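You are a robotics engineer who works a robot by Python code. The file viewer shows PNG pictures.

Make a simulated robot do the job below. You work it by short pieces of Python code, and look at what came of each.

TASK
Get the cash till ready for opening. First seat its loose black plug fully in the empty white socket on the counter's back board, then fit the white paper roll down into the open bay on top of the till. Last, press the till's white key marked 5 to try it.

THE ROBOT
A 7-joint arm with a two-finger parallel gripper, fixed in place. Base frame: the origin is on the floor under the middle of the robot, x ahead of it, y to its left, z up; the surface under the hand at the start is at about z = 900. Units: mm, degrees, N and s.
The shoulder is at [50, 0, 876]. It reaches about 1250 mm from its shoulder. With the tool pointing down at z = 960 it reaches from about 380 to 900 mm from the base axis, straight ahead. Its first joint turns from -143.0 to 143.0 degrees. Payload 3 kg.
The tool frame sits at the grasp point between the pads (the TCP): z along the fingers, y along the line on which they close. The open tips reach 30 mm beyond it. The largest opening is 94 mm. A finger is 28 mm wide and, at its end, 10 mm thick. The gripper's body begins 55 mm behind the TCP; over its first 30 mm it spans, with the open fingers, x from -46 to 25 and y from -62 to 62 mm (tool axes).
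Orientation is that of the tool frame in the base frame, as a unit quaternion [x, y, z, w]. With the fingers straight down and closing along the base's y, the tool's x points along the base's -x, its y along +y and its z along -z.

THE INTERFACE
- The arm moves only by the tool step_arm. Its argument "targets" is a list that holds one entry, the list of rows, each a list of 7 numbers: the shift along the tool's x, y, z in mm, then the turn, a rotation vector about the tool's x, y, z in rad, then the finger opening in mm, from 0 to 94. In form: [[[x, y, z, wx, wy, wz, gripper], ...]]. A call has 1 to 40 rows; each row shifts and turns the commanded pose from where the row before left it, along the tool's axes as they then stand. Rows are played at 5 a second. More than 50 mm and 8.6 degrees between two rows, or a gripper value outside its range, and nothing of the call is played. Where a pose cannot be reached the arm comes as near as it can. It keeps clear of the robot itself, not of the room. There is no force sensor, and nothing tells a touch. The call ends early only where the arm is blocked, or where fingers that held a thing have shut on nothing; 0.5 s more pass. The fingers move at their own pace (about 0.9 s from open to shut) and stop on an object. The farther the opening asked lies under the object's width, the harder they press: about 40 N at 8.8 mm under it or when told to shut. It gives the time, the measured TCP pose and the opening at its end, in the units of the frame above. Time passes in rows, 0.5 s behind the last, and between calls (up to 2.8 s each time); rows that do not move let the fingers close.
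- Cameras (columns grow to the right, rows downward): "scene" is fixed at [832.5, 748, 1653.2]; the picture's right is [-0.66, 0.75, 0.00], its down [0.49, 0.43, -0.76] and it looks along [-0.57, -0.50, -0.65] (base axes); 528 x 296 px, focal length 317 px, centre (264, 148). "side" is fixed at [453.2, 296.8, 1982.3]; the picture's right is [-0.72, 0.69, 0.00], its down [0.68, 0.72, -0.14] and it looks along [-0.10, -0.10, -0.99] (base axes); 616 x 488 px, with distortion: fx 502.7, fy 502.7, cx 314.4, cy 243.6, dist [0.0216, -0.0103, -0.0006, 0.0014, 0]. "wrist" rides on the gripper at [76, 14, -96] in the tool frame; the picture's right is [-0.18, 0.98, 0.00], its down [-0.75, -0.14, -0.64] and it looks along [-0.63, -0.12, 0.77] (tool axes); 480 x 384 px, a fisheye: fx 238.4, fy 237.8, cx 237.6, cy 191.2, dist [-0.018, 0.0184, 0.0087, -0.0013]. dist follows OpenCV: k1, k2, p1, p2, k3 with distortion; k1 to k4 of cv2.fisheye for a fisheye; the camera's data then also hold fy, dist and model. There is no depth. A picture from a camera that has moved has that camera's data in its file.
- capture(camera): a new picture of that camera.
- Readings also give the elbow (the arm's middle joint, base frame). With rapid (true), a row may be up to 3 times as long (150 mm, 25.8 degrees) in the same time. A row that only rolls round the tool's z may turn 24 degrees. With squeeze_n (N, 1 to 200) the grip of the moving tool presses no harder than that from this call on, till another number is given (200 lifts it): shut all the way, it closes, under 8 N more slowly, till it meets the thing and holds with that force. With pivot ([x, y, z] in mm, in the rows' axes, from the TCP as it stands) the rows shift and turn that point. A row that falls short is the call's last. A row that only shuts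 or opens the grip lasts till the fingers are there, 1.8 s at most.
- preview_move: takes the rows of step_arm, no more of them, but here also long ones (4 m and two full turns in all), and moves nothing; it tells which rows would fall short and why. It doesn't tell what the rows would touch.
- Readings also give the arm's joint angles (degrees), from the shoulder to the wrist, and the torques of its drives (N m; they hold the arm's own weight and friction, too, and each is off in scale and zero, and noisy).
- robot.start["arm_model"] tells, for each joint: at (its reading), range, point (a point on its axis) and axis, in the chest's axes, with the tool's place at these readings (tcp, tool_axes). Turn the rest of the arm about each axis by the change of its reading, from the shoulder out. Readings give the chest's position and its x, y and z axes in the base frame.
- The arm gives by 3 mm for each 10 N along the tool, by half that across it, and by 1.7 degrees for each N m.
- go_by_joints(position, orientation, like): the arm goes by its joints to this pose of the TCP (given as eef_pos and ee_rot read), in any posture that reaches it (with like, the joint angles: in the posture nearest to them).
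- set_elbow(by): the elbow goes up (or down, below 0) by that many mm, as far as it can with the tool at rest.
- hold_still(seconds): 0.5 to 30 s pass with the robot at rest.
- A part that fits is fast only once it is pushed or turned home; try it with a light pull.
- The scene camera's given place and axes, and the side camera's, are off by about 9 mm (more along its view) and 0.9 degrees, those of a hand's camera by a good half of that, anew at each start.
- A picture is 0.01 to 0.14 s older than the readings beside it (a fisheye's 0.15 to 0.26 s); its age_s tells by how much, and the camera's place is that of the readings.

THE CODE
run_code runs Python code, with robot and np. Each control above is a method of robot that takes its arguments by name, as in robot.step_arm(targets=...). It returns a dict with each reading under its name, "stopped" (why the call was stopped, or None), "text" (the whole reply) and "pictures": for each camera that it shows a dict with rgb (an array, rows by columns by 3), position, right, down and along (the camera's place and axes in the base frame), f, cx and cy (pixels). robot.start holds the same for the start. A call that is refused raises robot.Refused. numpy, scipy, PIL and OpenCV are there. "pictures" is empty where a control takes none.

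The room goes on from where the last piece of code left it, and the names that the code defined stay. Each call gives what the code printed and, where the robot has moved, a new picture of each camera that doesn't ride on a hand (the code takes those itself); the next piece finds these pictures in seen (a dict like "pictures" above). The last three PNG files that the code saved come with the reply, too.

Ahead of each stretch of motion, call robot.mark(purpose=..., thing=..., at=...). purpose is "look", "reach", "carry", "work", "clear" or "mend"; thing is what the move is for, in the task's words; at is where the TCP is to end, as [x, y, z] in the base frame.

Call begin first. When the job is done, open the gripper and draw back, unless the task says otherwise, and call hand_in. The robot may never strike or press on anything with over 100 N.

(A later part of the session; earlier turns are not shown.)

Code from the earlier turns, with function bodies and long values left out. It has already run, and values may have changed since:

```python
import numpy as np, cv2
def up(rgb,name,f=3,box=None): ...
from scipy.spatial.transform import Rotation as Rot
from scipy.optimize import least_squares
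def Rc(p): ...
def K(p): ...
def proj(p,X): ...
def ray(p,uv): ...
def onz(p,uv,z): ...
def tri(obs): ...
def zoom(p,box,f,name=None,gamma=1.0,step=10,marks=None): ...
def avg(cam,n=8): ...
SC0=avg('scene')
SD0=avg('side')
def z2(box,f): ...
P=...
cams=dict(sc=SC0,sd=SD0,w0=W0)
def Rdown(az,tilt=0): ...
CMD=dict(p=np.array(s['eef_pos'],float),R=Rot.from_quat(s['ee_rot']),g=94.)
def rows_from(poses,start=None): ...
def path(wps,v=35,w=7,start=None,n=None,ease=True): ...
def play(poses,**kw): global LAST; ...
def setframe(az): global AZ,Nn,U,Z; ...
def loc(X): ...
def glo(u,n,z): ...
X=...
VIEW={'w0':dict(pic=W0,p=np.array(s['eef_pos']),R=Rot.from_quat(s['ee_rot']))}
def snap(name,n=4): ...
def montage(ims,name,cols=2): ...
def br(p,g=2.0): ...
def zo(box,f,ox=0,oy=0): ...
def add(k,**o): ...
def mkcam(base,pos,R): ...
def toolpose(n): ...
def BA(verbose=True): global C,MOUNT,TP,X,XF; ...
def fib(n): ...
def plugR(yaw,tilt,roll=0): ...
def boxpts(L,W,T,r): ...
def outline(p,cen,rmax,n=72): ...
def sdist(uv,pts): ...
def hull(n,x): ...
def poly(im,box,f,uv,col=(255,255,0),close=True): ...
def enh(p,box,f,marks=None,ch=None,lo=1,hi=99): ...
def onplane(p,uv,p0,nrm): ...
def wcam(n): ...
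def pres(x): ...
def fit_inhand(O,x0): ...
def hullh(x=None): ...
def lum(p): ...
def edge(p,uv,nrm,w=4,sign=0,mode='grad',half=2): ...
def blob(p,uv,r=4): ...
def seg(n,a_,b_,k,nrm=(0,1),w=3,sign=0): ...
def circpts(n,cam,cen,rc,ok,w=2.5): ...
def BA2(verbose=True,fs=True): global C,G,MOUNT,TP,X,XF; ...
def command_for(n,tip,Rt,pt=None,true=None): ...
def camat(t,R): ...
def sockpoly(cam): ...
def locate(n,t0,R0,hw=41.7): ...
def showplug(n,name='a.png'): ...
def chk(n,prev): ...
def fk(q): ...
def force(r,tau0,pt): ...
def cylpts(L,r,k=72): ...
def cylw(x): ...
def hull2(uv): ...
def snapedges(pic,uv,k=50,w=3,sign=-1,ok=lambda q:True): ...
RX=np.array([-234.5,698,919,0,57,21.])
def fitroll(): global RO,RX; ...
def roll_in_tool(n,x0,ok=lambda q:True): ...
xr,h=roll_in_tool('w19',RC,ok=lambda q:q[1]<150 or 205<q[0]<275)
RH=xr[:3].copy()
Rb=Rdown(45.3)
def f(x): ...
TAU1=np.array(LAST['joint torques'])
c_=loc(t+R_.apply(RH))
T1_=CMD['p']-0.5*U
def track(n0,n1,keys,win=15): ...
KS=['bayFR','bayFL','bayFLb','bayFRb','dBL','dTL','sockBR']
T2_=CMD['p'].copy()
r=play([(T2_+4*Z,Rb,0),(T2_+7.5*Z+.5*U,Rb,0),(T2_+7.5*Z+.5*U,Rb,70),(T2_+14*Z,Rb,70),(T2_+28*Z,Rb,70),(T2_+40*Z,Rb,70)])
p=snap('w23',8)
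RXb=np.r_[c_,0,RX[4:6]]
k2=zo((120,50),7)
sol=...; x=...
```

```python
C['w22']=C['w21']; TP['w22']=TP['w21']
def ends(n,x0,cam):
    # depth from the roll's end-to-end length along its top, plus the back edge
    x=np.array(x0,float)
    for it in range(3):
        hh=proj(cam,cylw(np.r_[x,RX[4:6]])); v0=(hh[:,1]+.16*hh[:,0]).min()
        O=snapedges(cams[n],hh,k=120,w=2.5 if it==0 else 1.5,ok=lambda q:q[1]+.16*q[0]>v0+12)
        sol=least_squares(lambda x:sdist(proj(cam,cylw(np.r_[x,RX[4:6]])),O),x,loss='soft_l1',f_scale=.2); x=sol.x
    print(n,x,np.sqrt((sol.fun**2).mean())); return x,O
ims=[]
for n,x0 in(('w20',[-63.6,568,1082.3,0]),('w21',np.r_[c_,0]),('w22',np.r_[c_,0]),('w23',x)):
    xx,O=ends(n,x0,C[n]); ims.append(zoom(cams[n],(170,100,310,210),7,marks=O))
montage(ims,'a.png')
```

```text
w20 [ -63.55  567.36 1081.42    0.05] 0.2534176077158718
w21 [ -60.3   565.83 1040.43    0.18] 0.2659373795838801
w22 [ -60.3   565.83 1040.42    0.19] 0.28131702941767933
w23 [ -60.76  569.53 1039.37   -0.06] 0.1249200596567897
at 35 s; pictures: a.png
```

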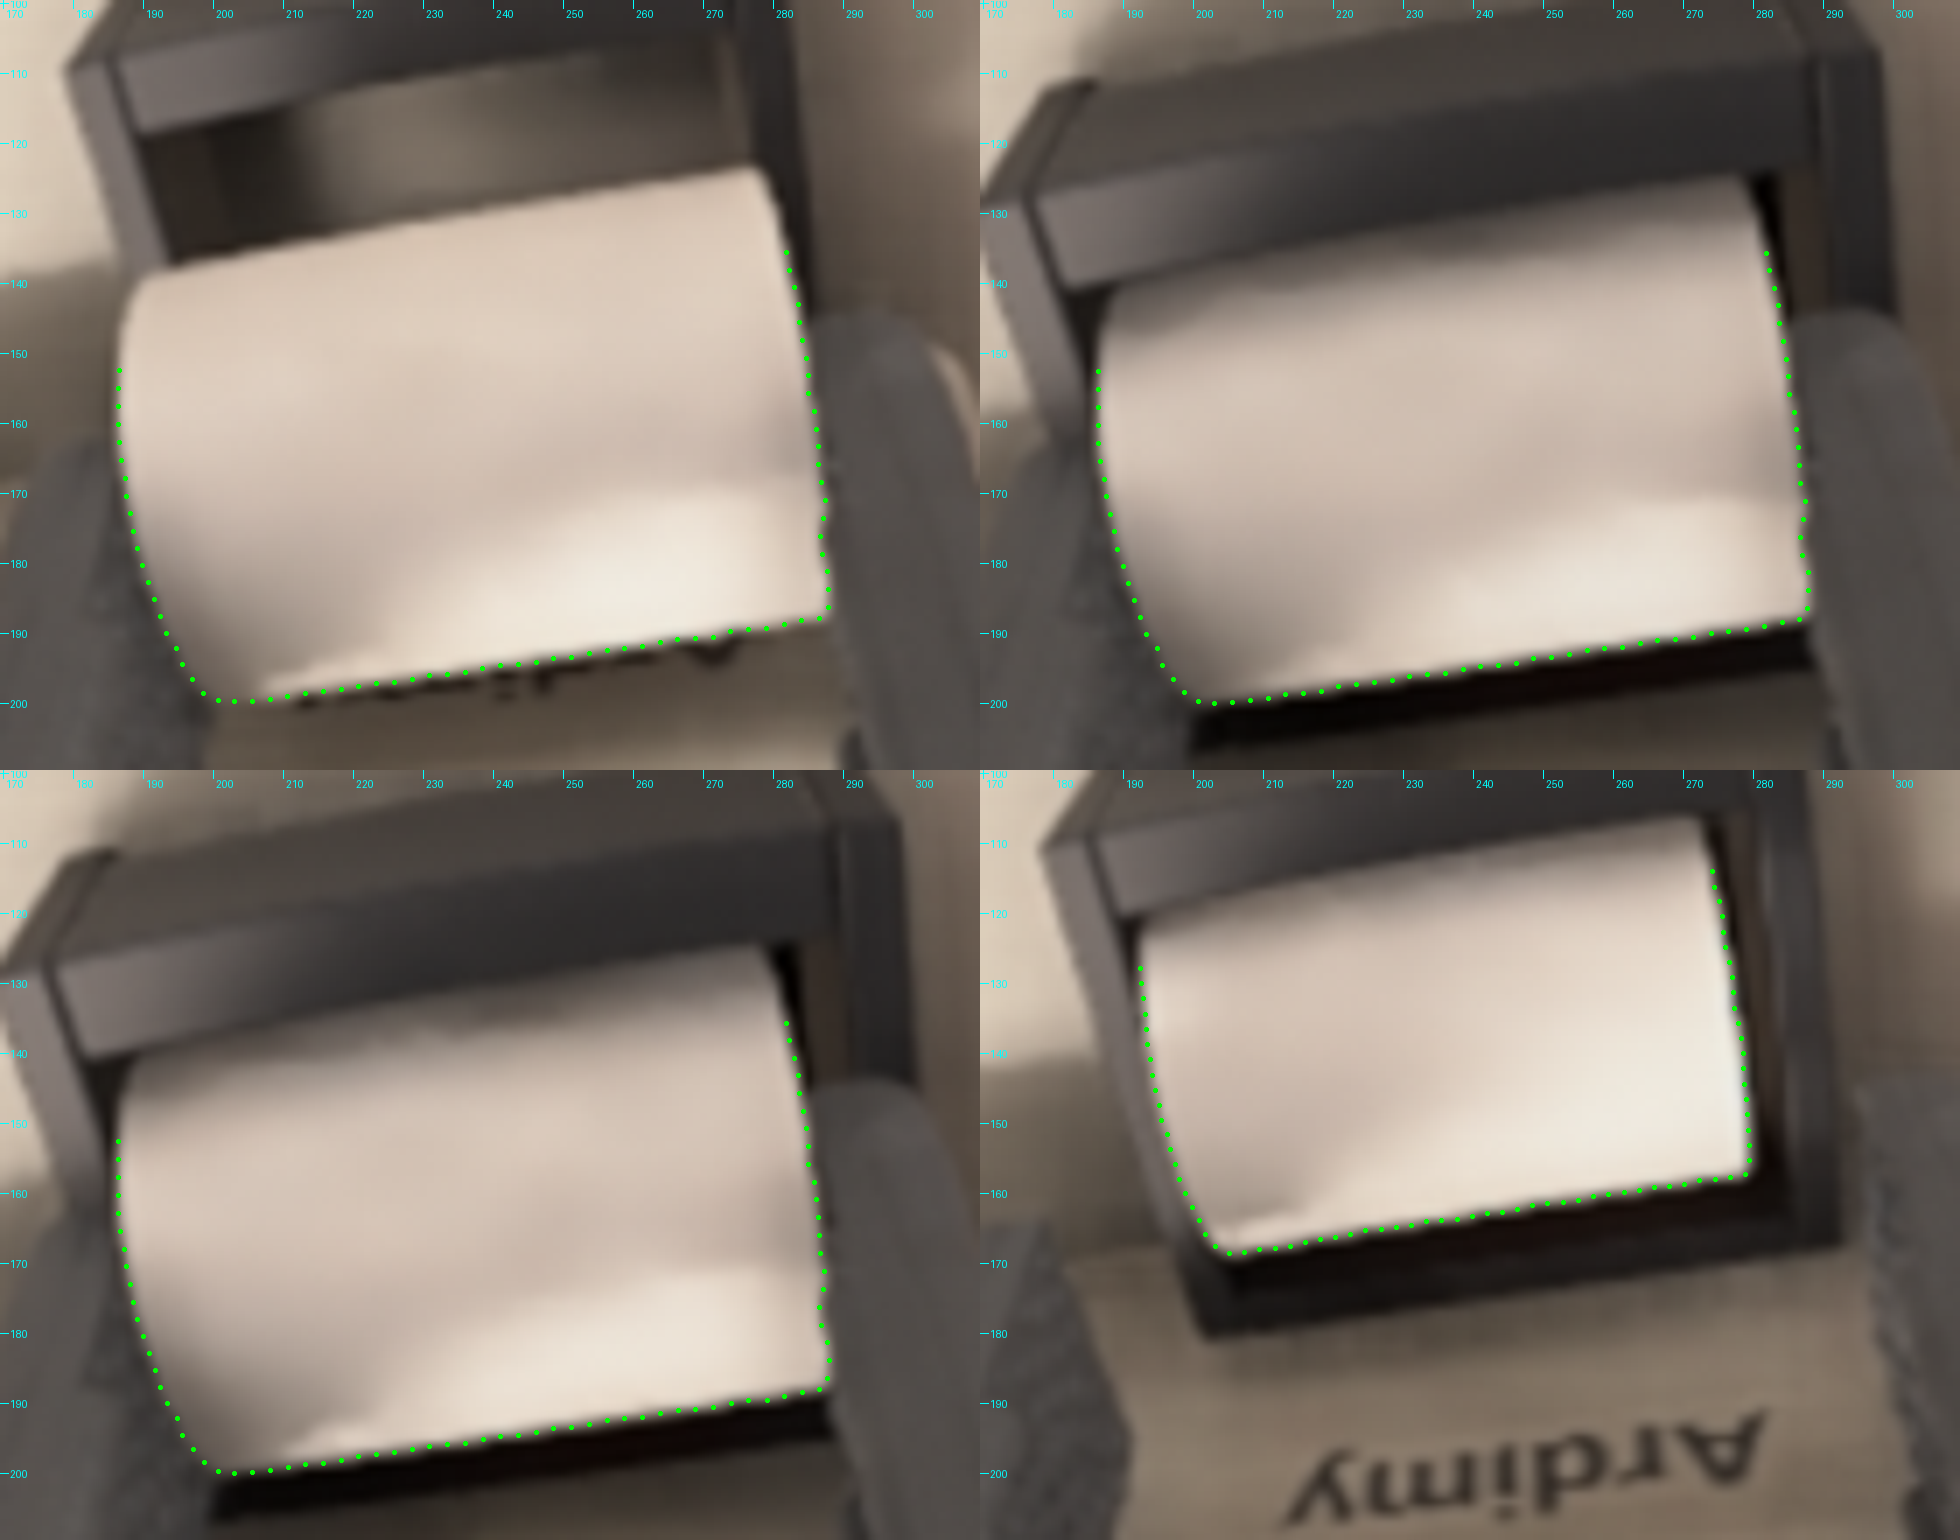

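```python
Rk=Rdown(60); K5=glo(27.2,658.0,1031.1); Tk=K5+30*Z
ps=path([(glo(-10,622,1110),Rdown(55),15),(Tk+12*Z,Rk,0)],v=28,w=6)
print([loc(q).round(0).tolist() for q,_,_ in ps])
pv=robot.preview_move(targets=[rows_from(ps+[(Tk-8*Z,Rk,0)])])['text']; print(pv); assert 'every row' in pv
robot.mark(purpose='reach',thing='white key marked 5',at=[float(x) for x in Tk])
r=play(ps,squeeze_n=25); TAU2=np.array(r['joint torques'])
p=snap('w24',6); C['w24']=camat(*toolpose('w24'))
kp=[K5+14.5*(a_*U+b_*Nn) for a_,b_ in((1,1),(1,-1),(-1,-1),(-1,1))]
t,R_=toolpose('w24'); fp=[t+R_.apply([14*a_,(10+r['opening']/2)*b_,t[2]-K5[2]]) for a_,b_ in((1,1),(1,-1),(-1,-1),(-1,1))]
poly(poly(zoom(p,(120,50,340,270),6,gamma=0.9,step=20),(120,50),6,proj(C['w24'],kp),(255,0,0)),(120,50),6,proj(C['w24'],fp),(0,255,255)).save('a.png')
```

```text
[[-57.0, 572.0, 1111.0], [-46.0, 585.0, 1111.0], [-29.0, 602.0, 1111.0], [-14.0, 618.0, 1110.0], [0.0, 632.0, 1106.0], [14.0, 646.0, 1092.0], [23.0, 654.0, 1080.0], [27.0, 658.0, 1073.0]]
every row is in reach
time: 37.3
eef_pos: [443.0, 486.3, 1073.6]
ee_rot: [0.865, 0.502, 0.001, -0.001]
opening: 11.3
joint angles: [-30.9, 8.9, -15.8, 17.4, 28.5, 26.9, 161.3]
joint torques: [-0.77, -16.55, 4.52, -6.14, 0.3, 0.42, 0.09]
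elbow: [253.0, 317.6, 1411.9]
joints allow a turn about the tool's z of: [10.0, -350.0]
chest position: [-0.4, 0.8, 960.5]
chest axes: [[1.0, 0.0, -0.0001], [0.0, 1.0, -0.0001], [0.0001, 0.0001, 1.0]]
stopped None | meas-cmd [-0.5  -0.54  0.5 ] [ 0.16 -0.04  0.26]
at 38 s; pictures: scene, side, a.png
```

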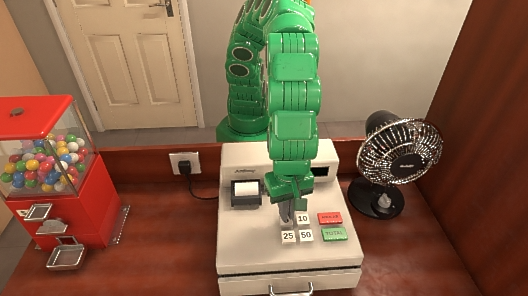

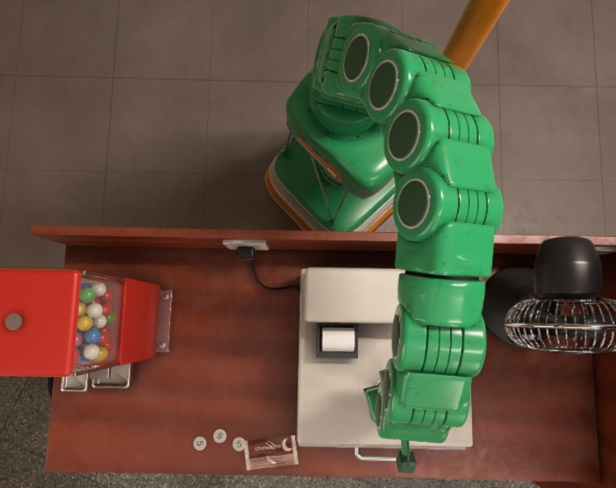

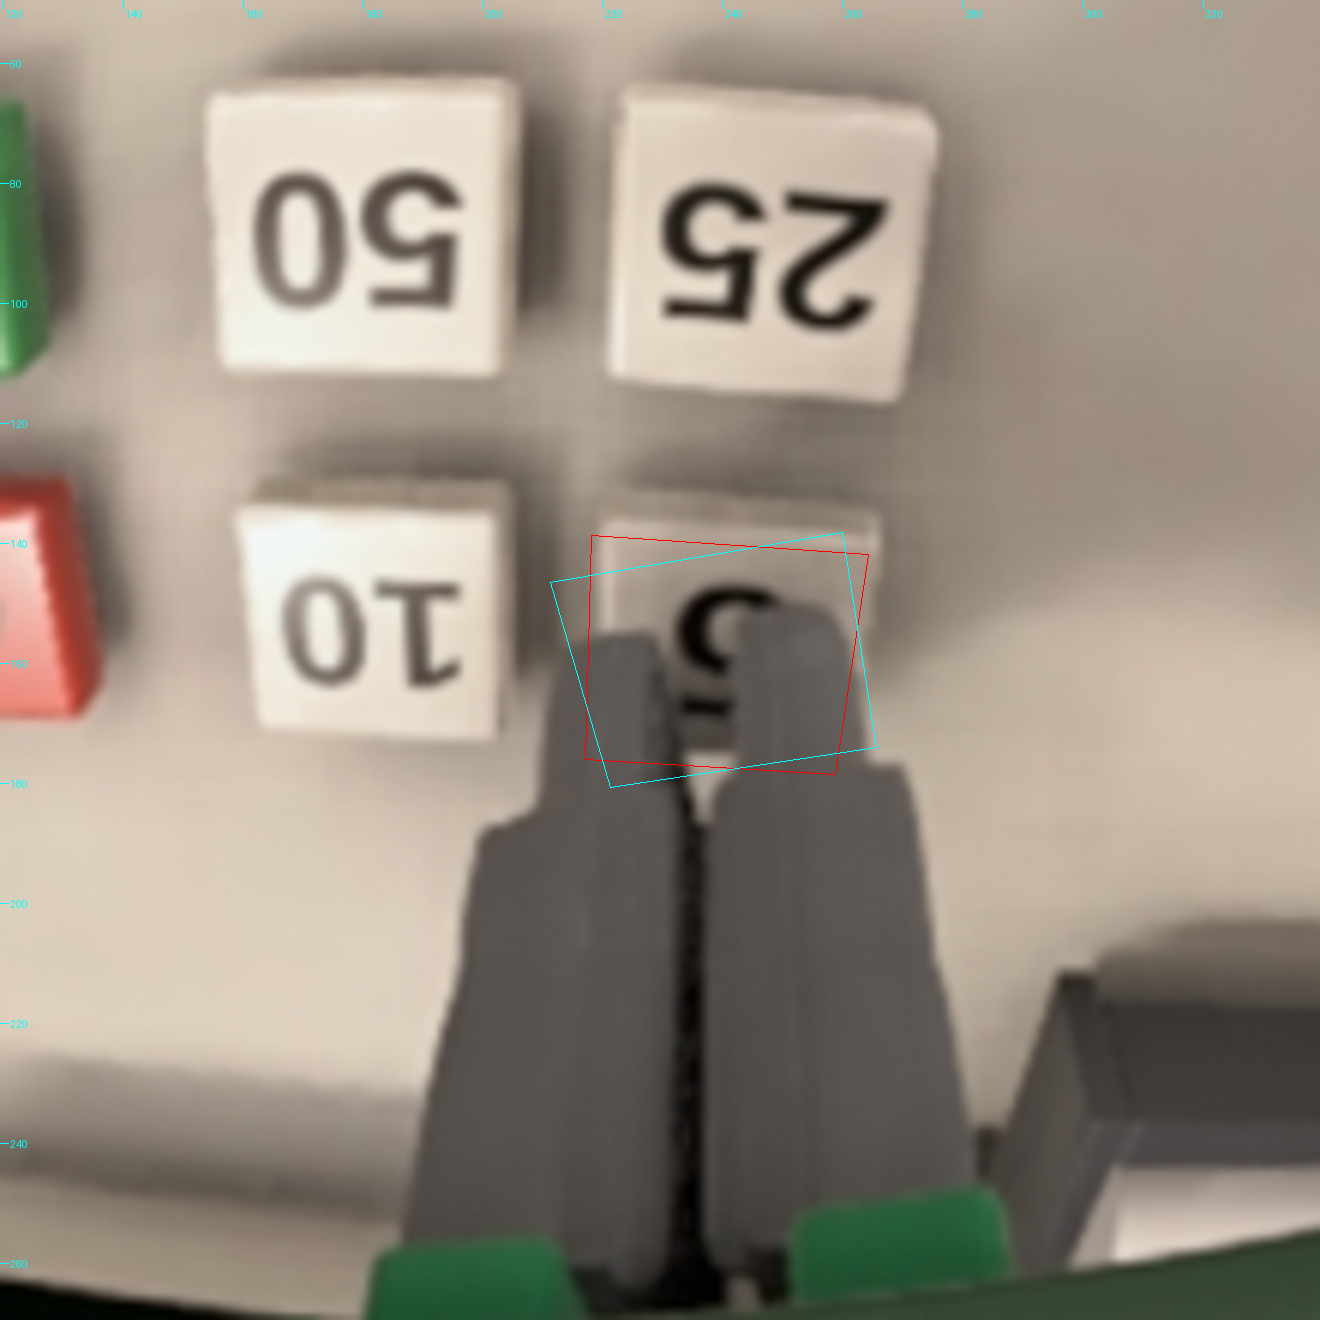

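```python
Tk2=Tk-2.2*U+1.5*Nn
robot.mark(purpose='work',thing='white key marked 5',at=[float(x) for x in Tk2-8*Z])
r=play([(Tk2+d*Z,Rk,0) for d in(7,2,-2,-5,-8)])
force(r,TAU2,[0,0,30])
p=snap('w25',4); zoom(p,(0,0,480,384),3,'a.png',0.9,step=20)
```

```text
time: 38.8
eef_pos: [444.6, 487.8, 1058.9]
ee_rot: [0.865, 0.502, 0.001, 0.0]
opening: 0.1
joint angles: [-31.0, 9.2, -16.0, 17.7, 28.7, 26.4, 161.0]
joint torques: [-0.34, 5.01, 0.75, 10.36, 0.52, 0.7, 0.05]
elbow: [257.2, 319.8, 1403.6]
joints allow a turn about the tool's z of: [10.0, -350.0]
chest position: [-0.4, 0.7, 960.5]
chest axes: [[1.0, 0.0, 0.0], [0.0, 1.0, 0.0], [0.0, 0.0, 1.0]]
stopped None | meas-cmd [-1.52  1.44  5.8 ] [ 0.06 -0.1   0.26]
geared F(u,n,z) [-0.03  1.57 14.3 ] res [-0.54  0.55 -1.44 -3.35 -0.26  0.76  0.04]
unit F(u,n,z) [-0.25  4.81 37.72] res [-0.85 -2.06 -3.16 -7.61 -0.27  0.78  0.04]
at 39 s; pictures: scene, side, a.png
```

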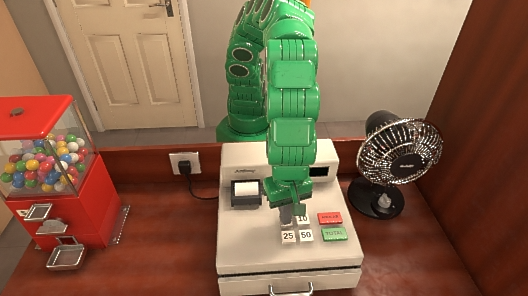

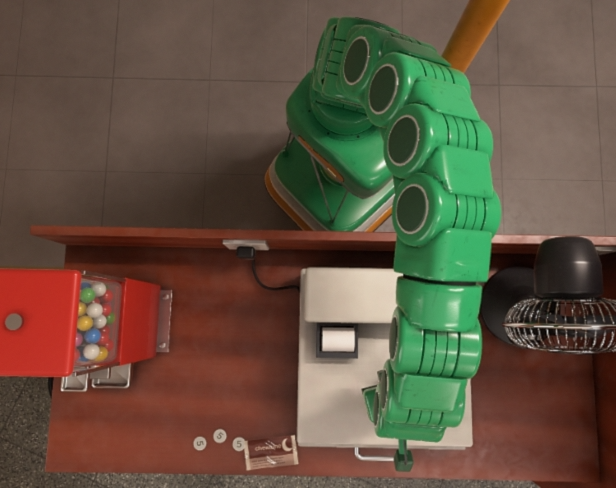

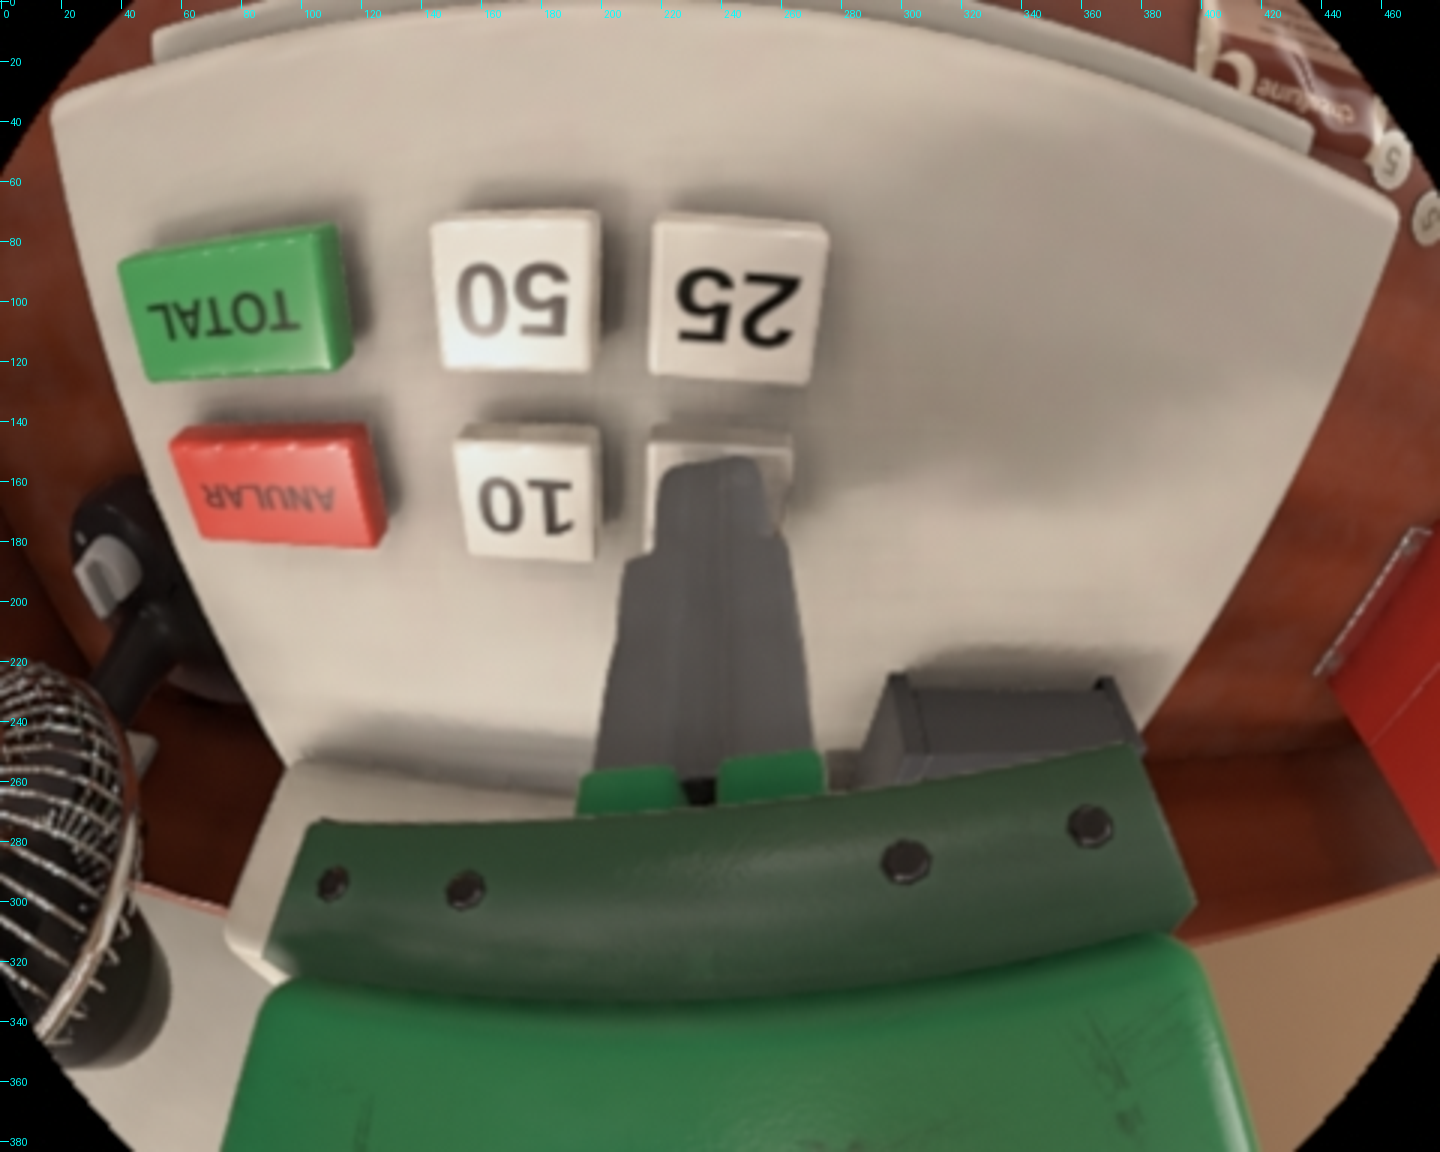

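```python
Te=Tk2+120*Z
robot.mark(purpose='clear',thing='white key marked 5',at=[float(x) for x in Te])
r=play([(Tk2+d*Z,Rk,g) for d,g in((2,0),(18,0),(42,30),(70,60),(95,94),(112,94),(120,94))],squeeze_n=200)
p=snap('w26',6); zoom(p,(0,0,480,384),3,'a.png',0.9,step=20)
v=VIEW['w26']
montage([zoom(v['sc'],(150,130,380,296),4,step=20),zoom(v['sd'],(200,225,400,385),4,step=20),zoom(np.abs(v['sc']['rgb']-SC0['rgb'])*3,(0,0,528,296),2,step=50),zoom(np.abs(v['sd']['rgb']-SD0['rgb'])*3,(0,200,616,488),2,step=50).resize((1056,494))],'b.png')
```

```text
time: 40.6
eef_pos: [446.3, 486.8, 1181.7]
ee_rot: [0.865, 0.501, -0.003, 0.001]
opening: 93.8
joint angles: [-26.7, 9.0, -14.7, 12.2, 26.3, 33.3, 165.7]
joint torques: [-0.25, -18.37, 5.62, -4.61, 0.22, -0.13, 0.03]
elbow: [262.2, 294.7, 1453.2]
joints allow a turn about the tool's z of: [0.0, -340.0]
chest position: [-0.4, 0.8, 960.5]
chest axes: [[1.0, 0.0, -0.0001], [0.0, 1.0, -0.0001], [0.0001, 0.0001, 1.0]]
stopped None | meas-cmd [0.18 0.44 0.6 ] [-0.27  0.24  0.16]
at 41 s; pictures: scene, side, a.png
```

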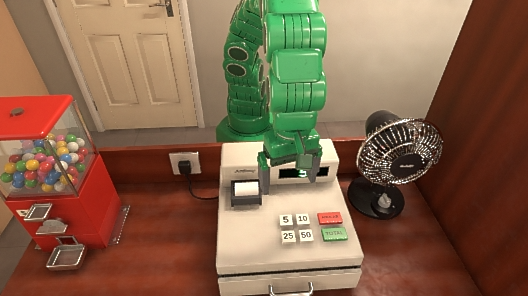

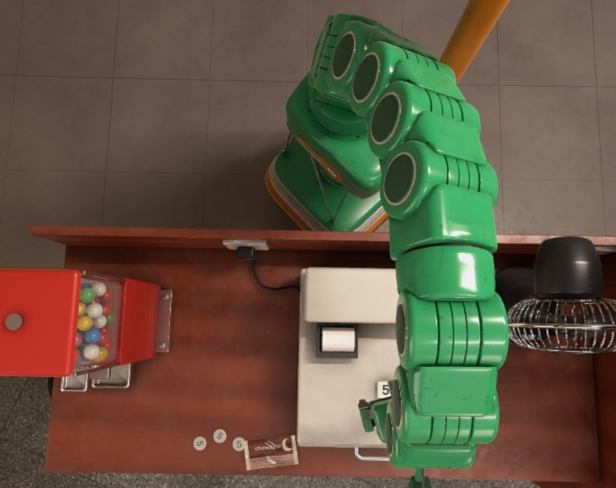

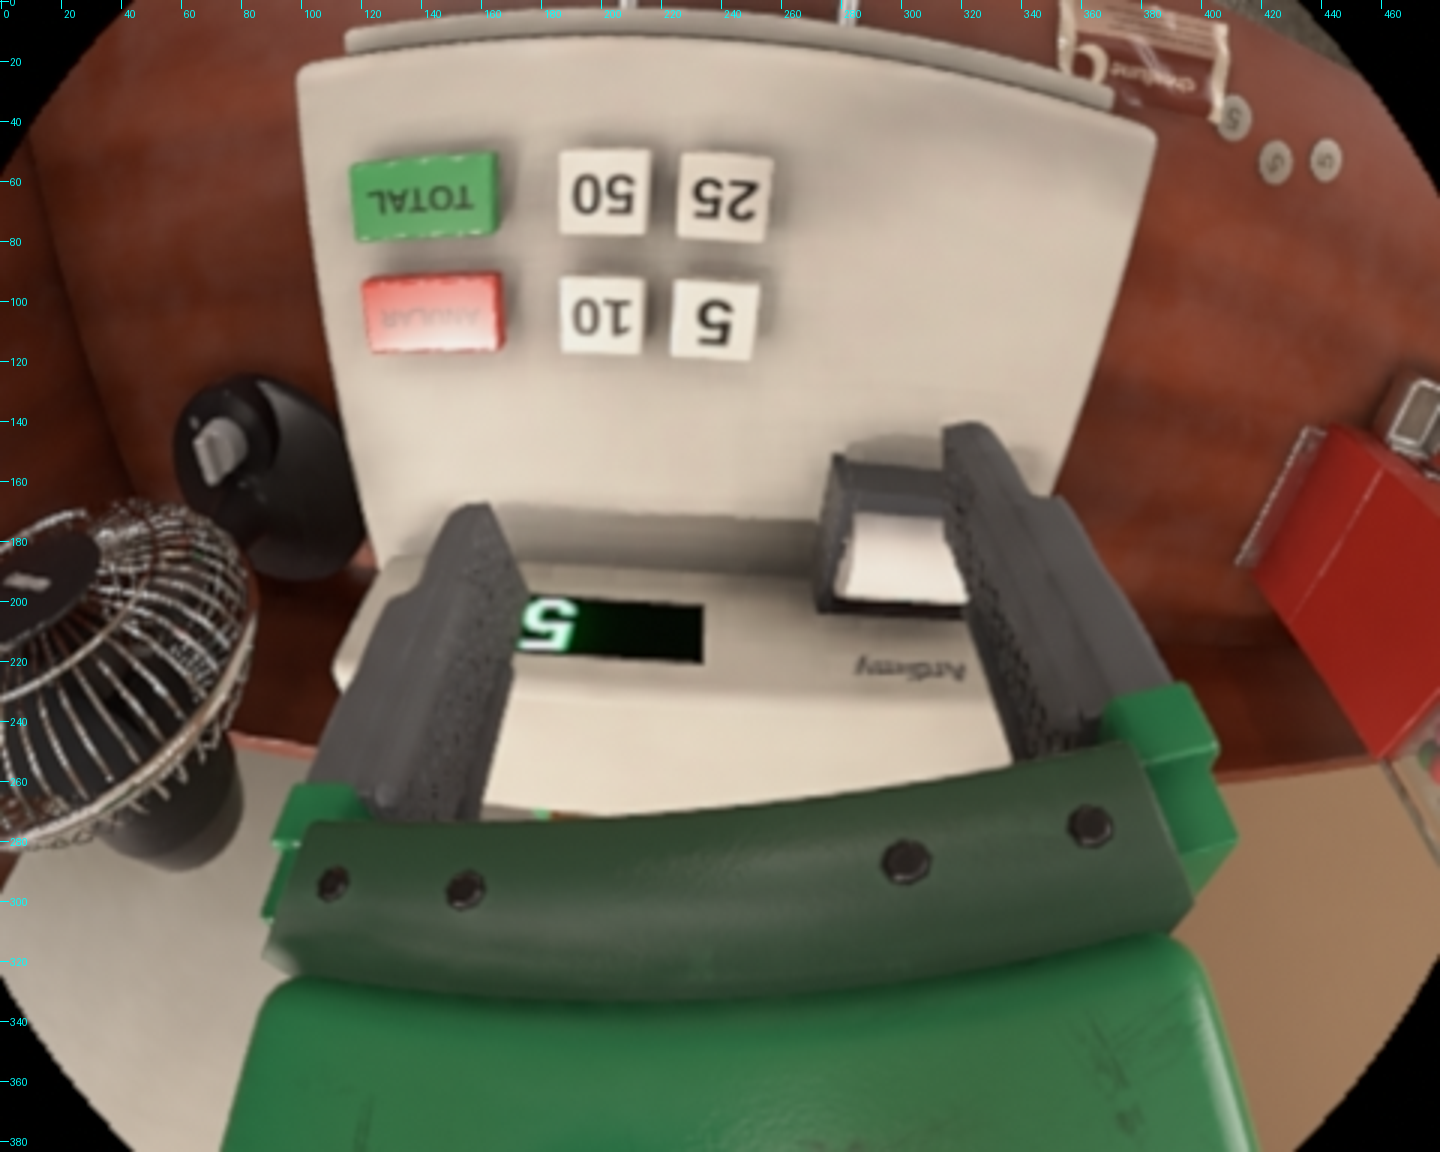

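View /workdir/runs/start0/b.png

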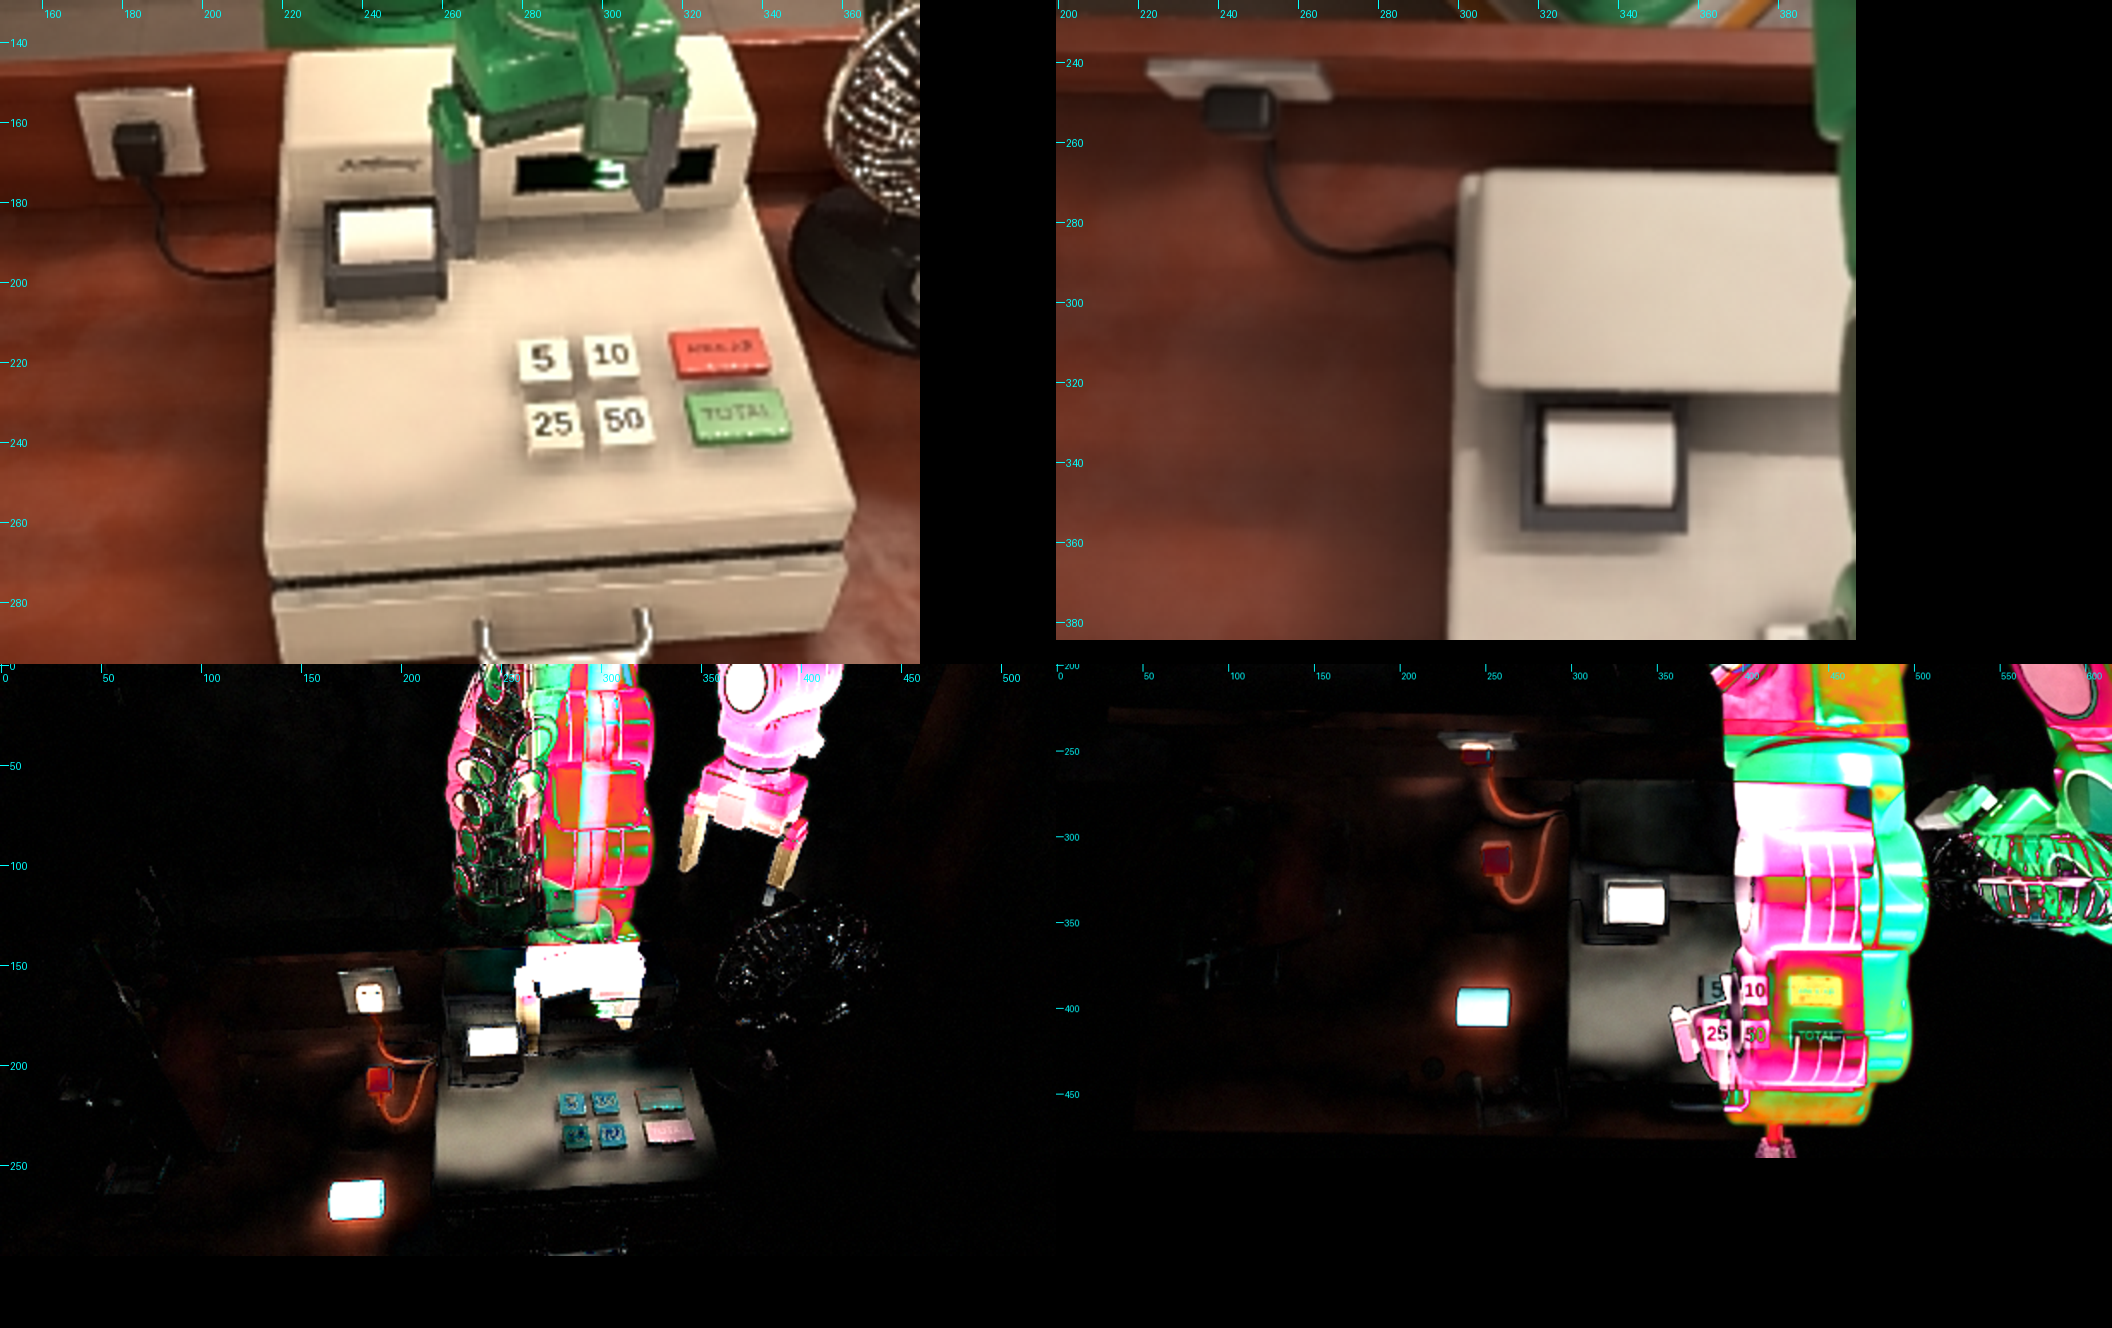

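Request:
hand_in()

```text
Handed in.
```

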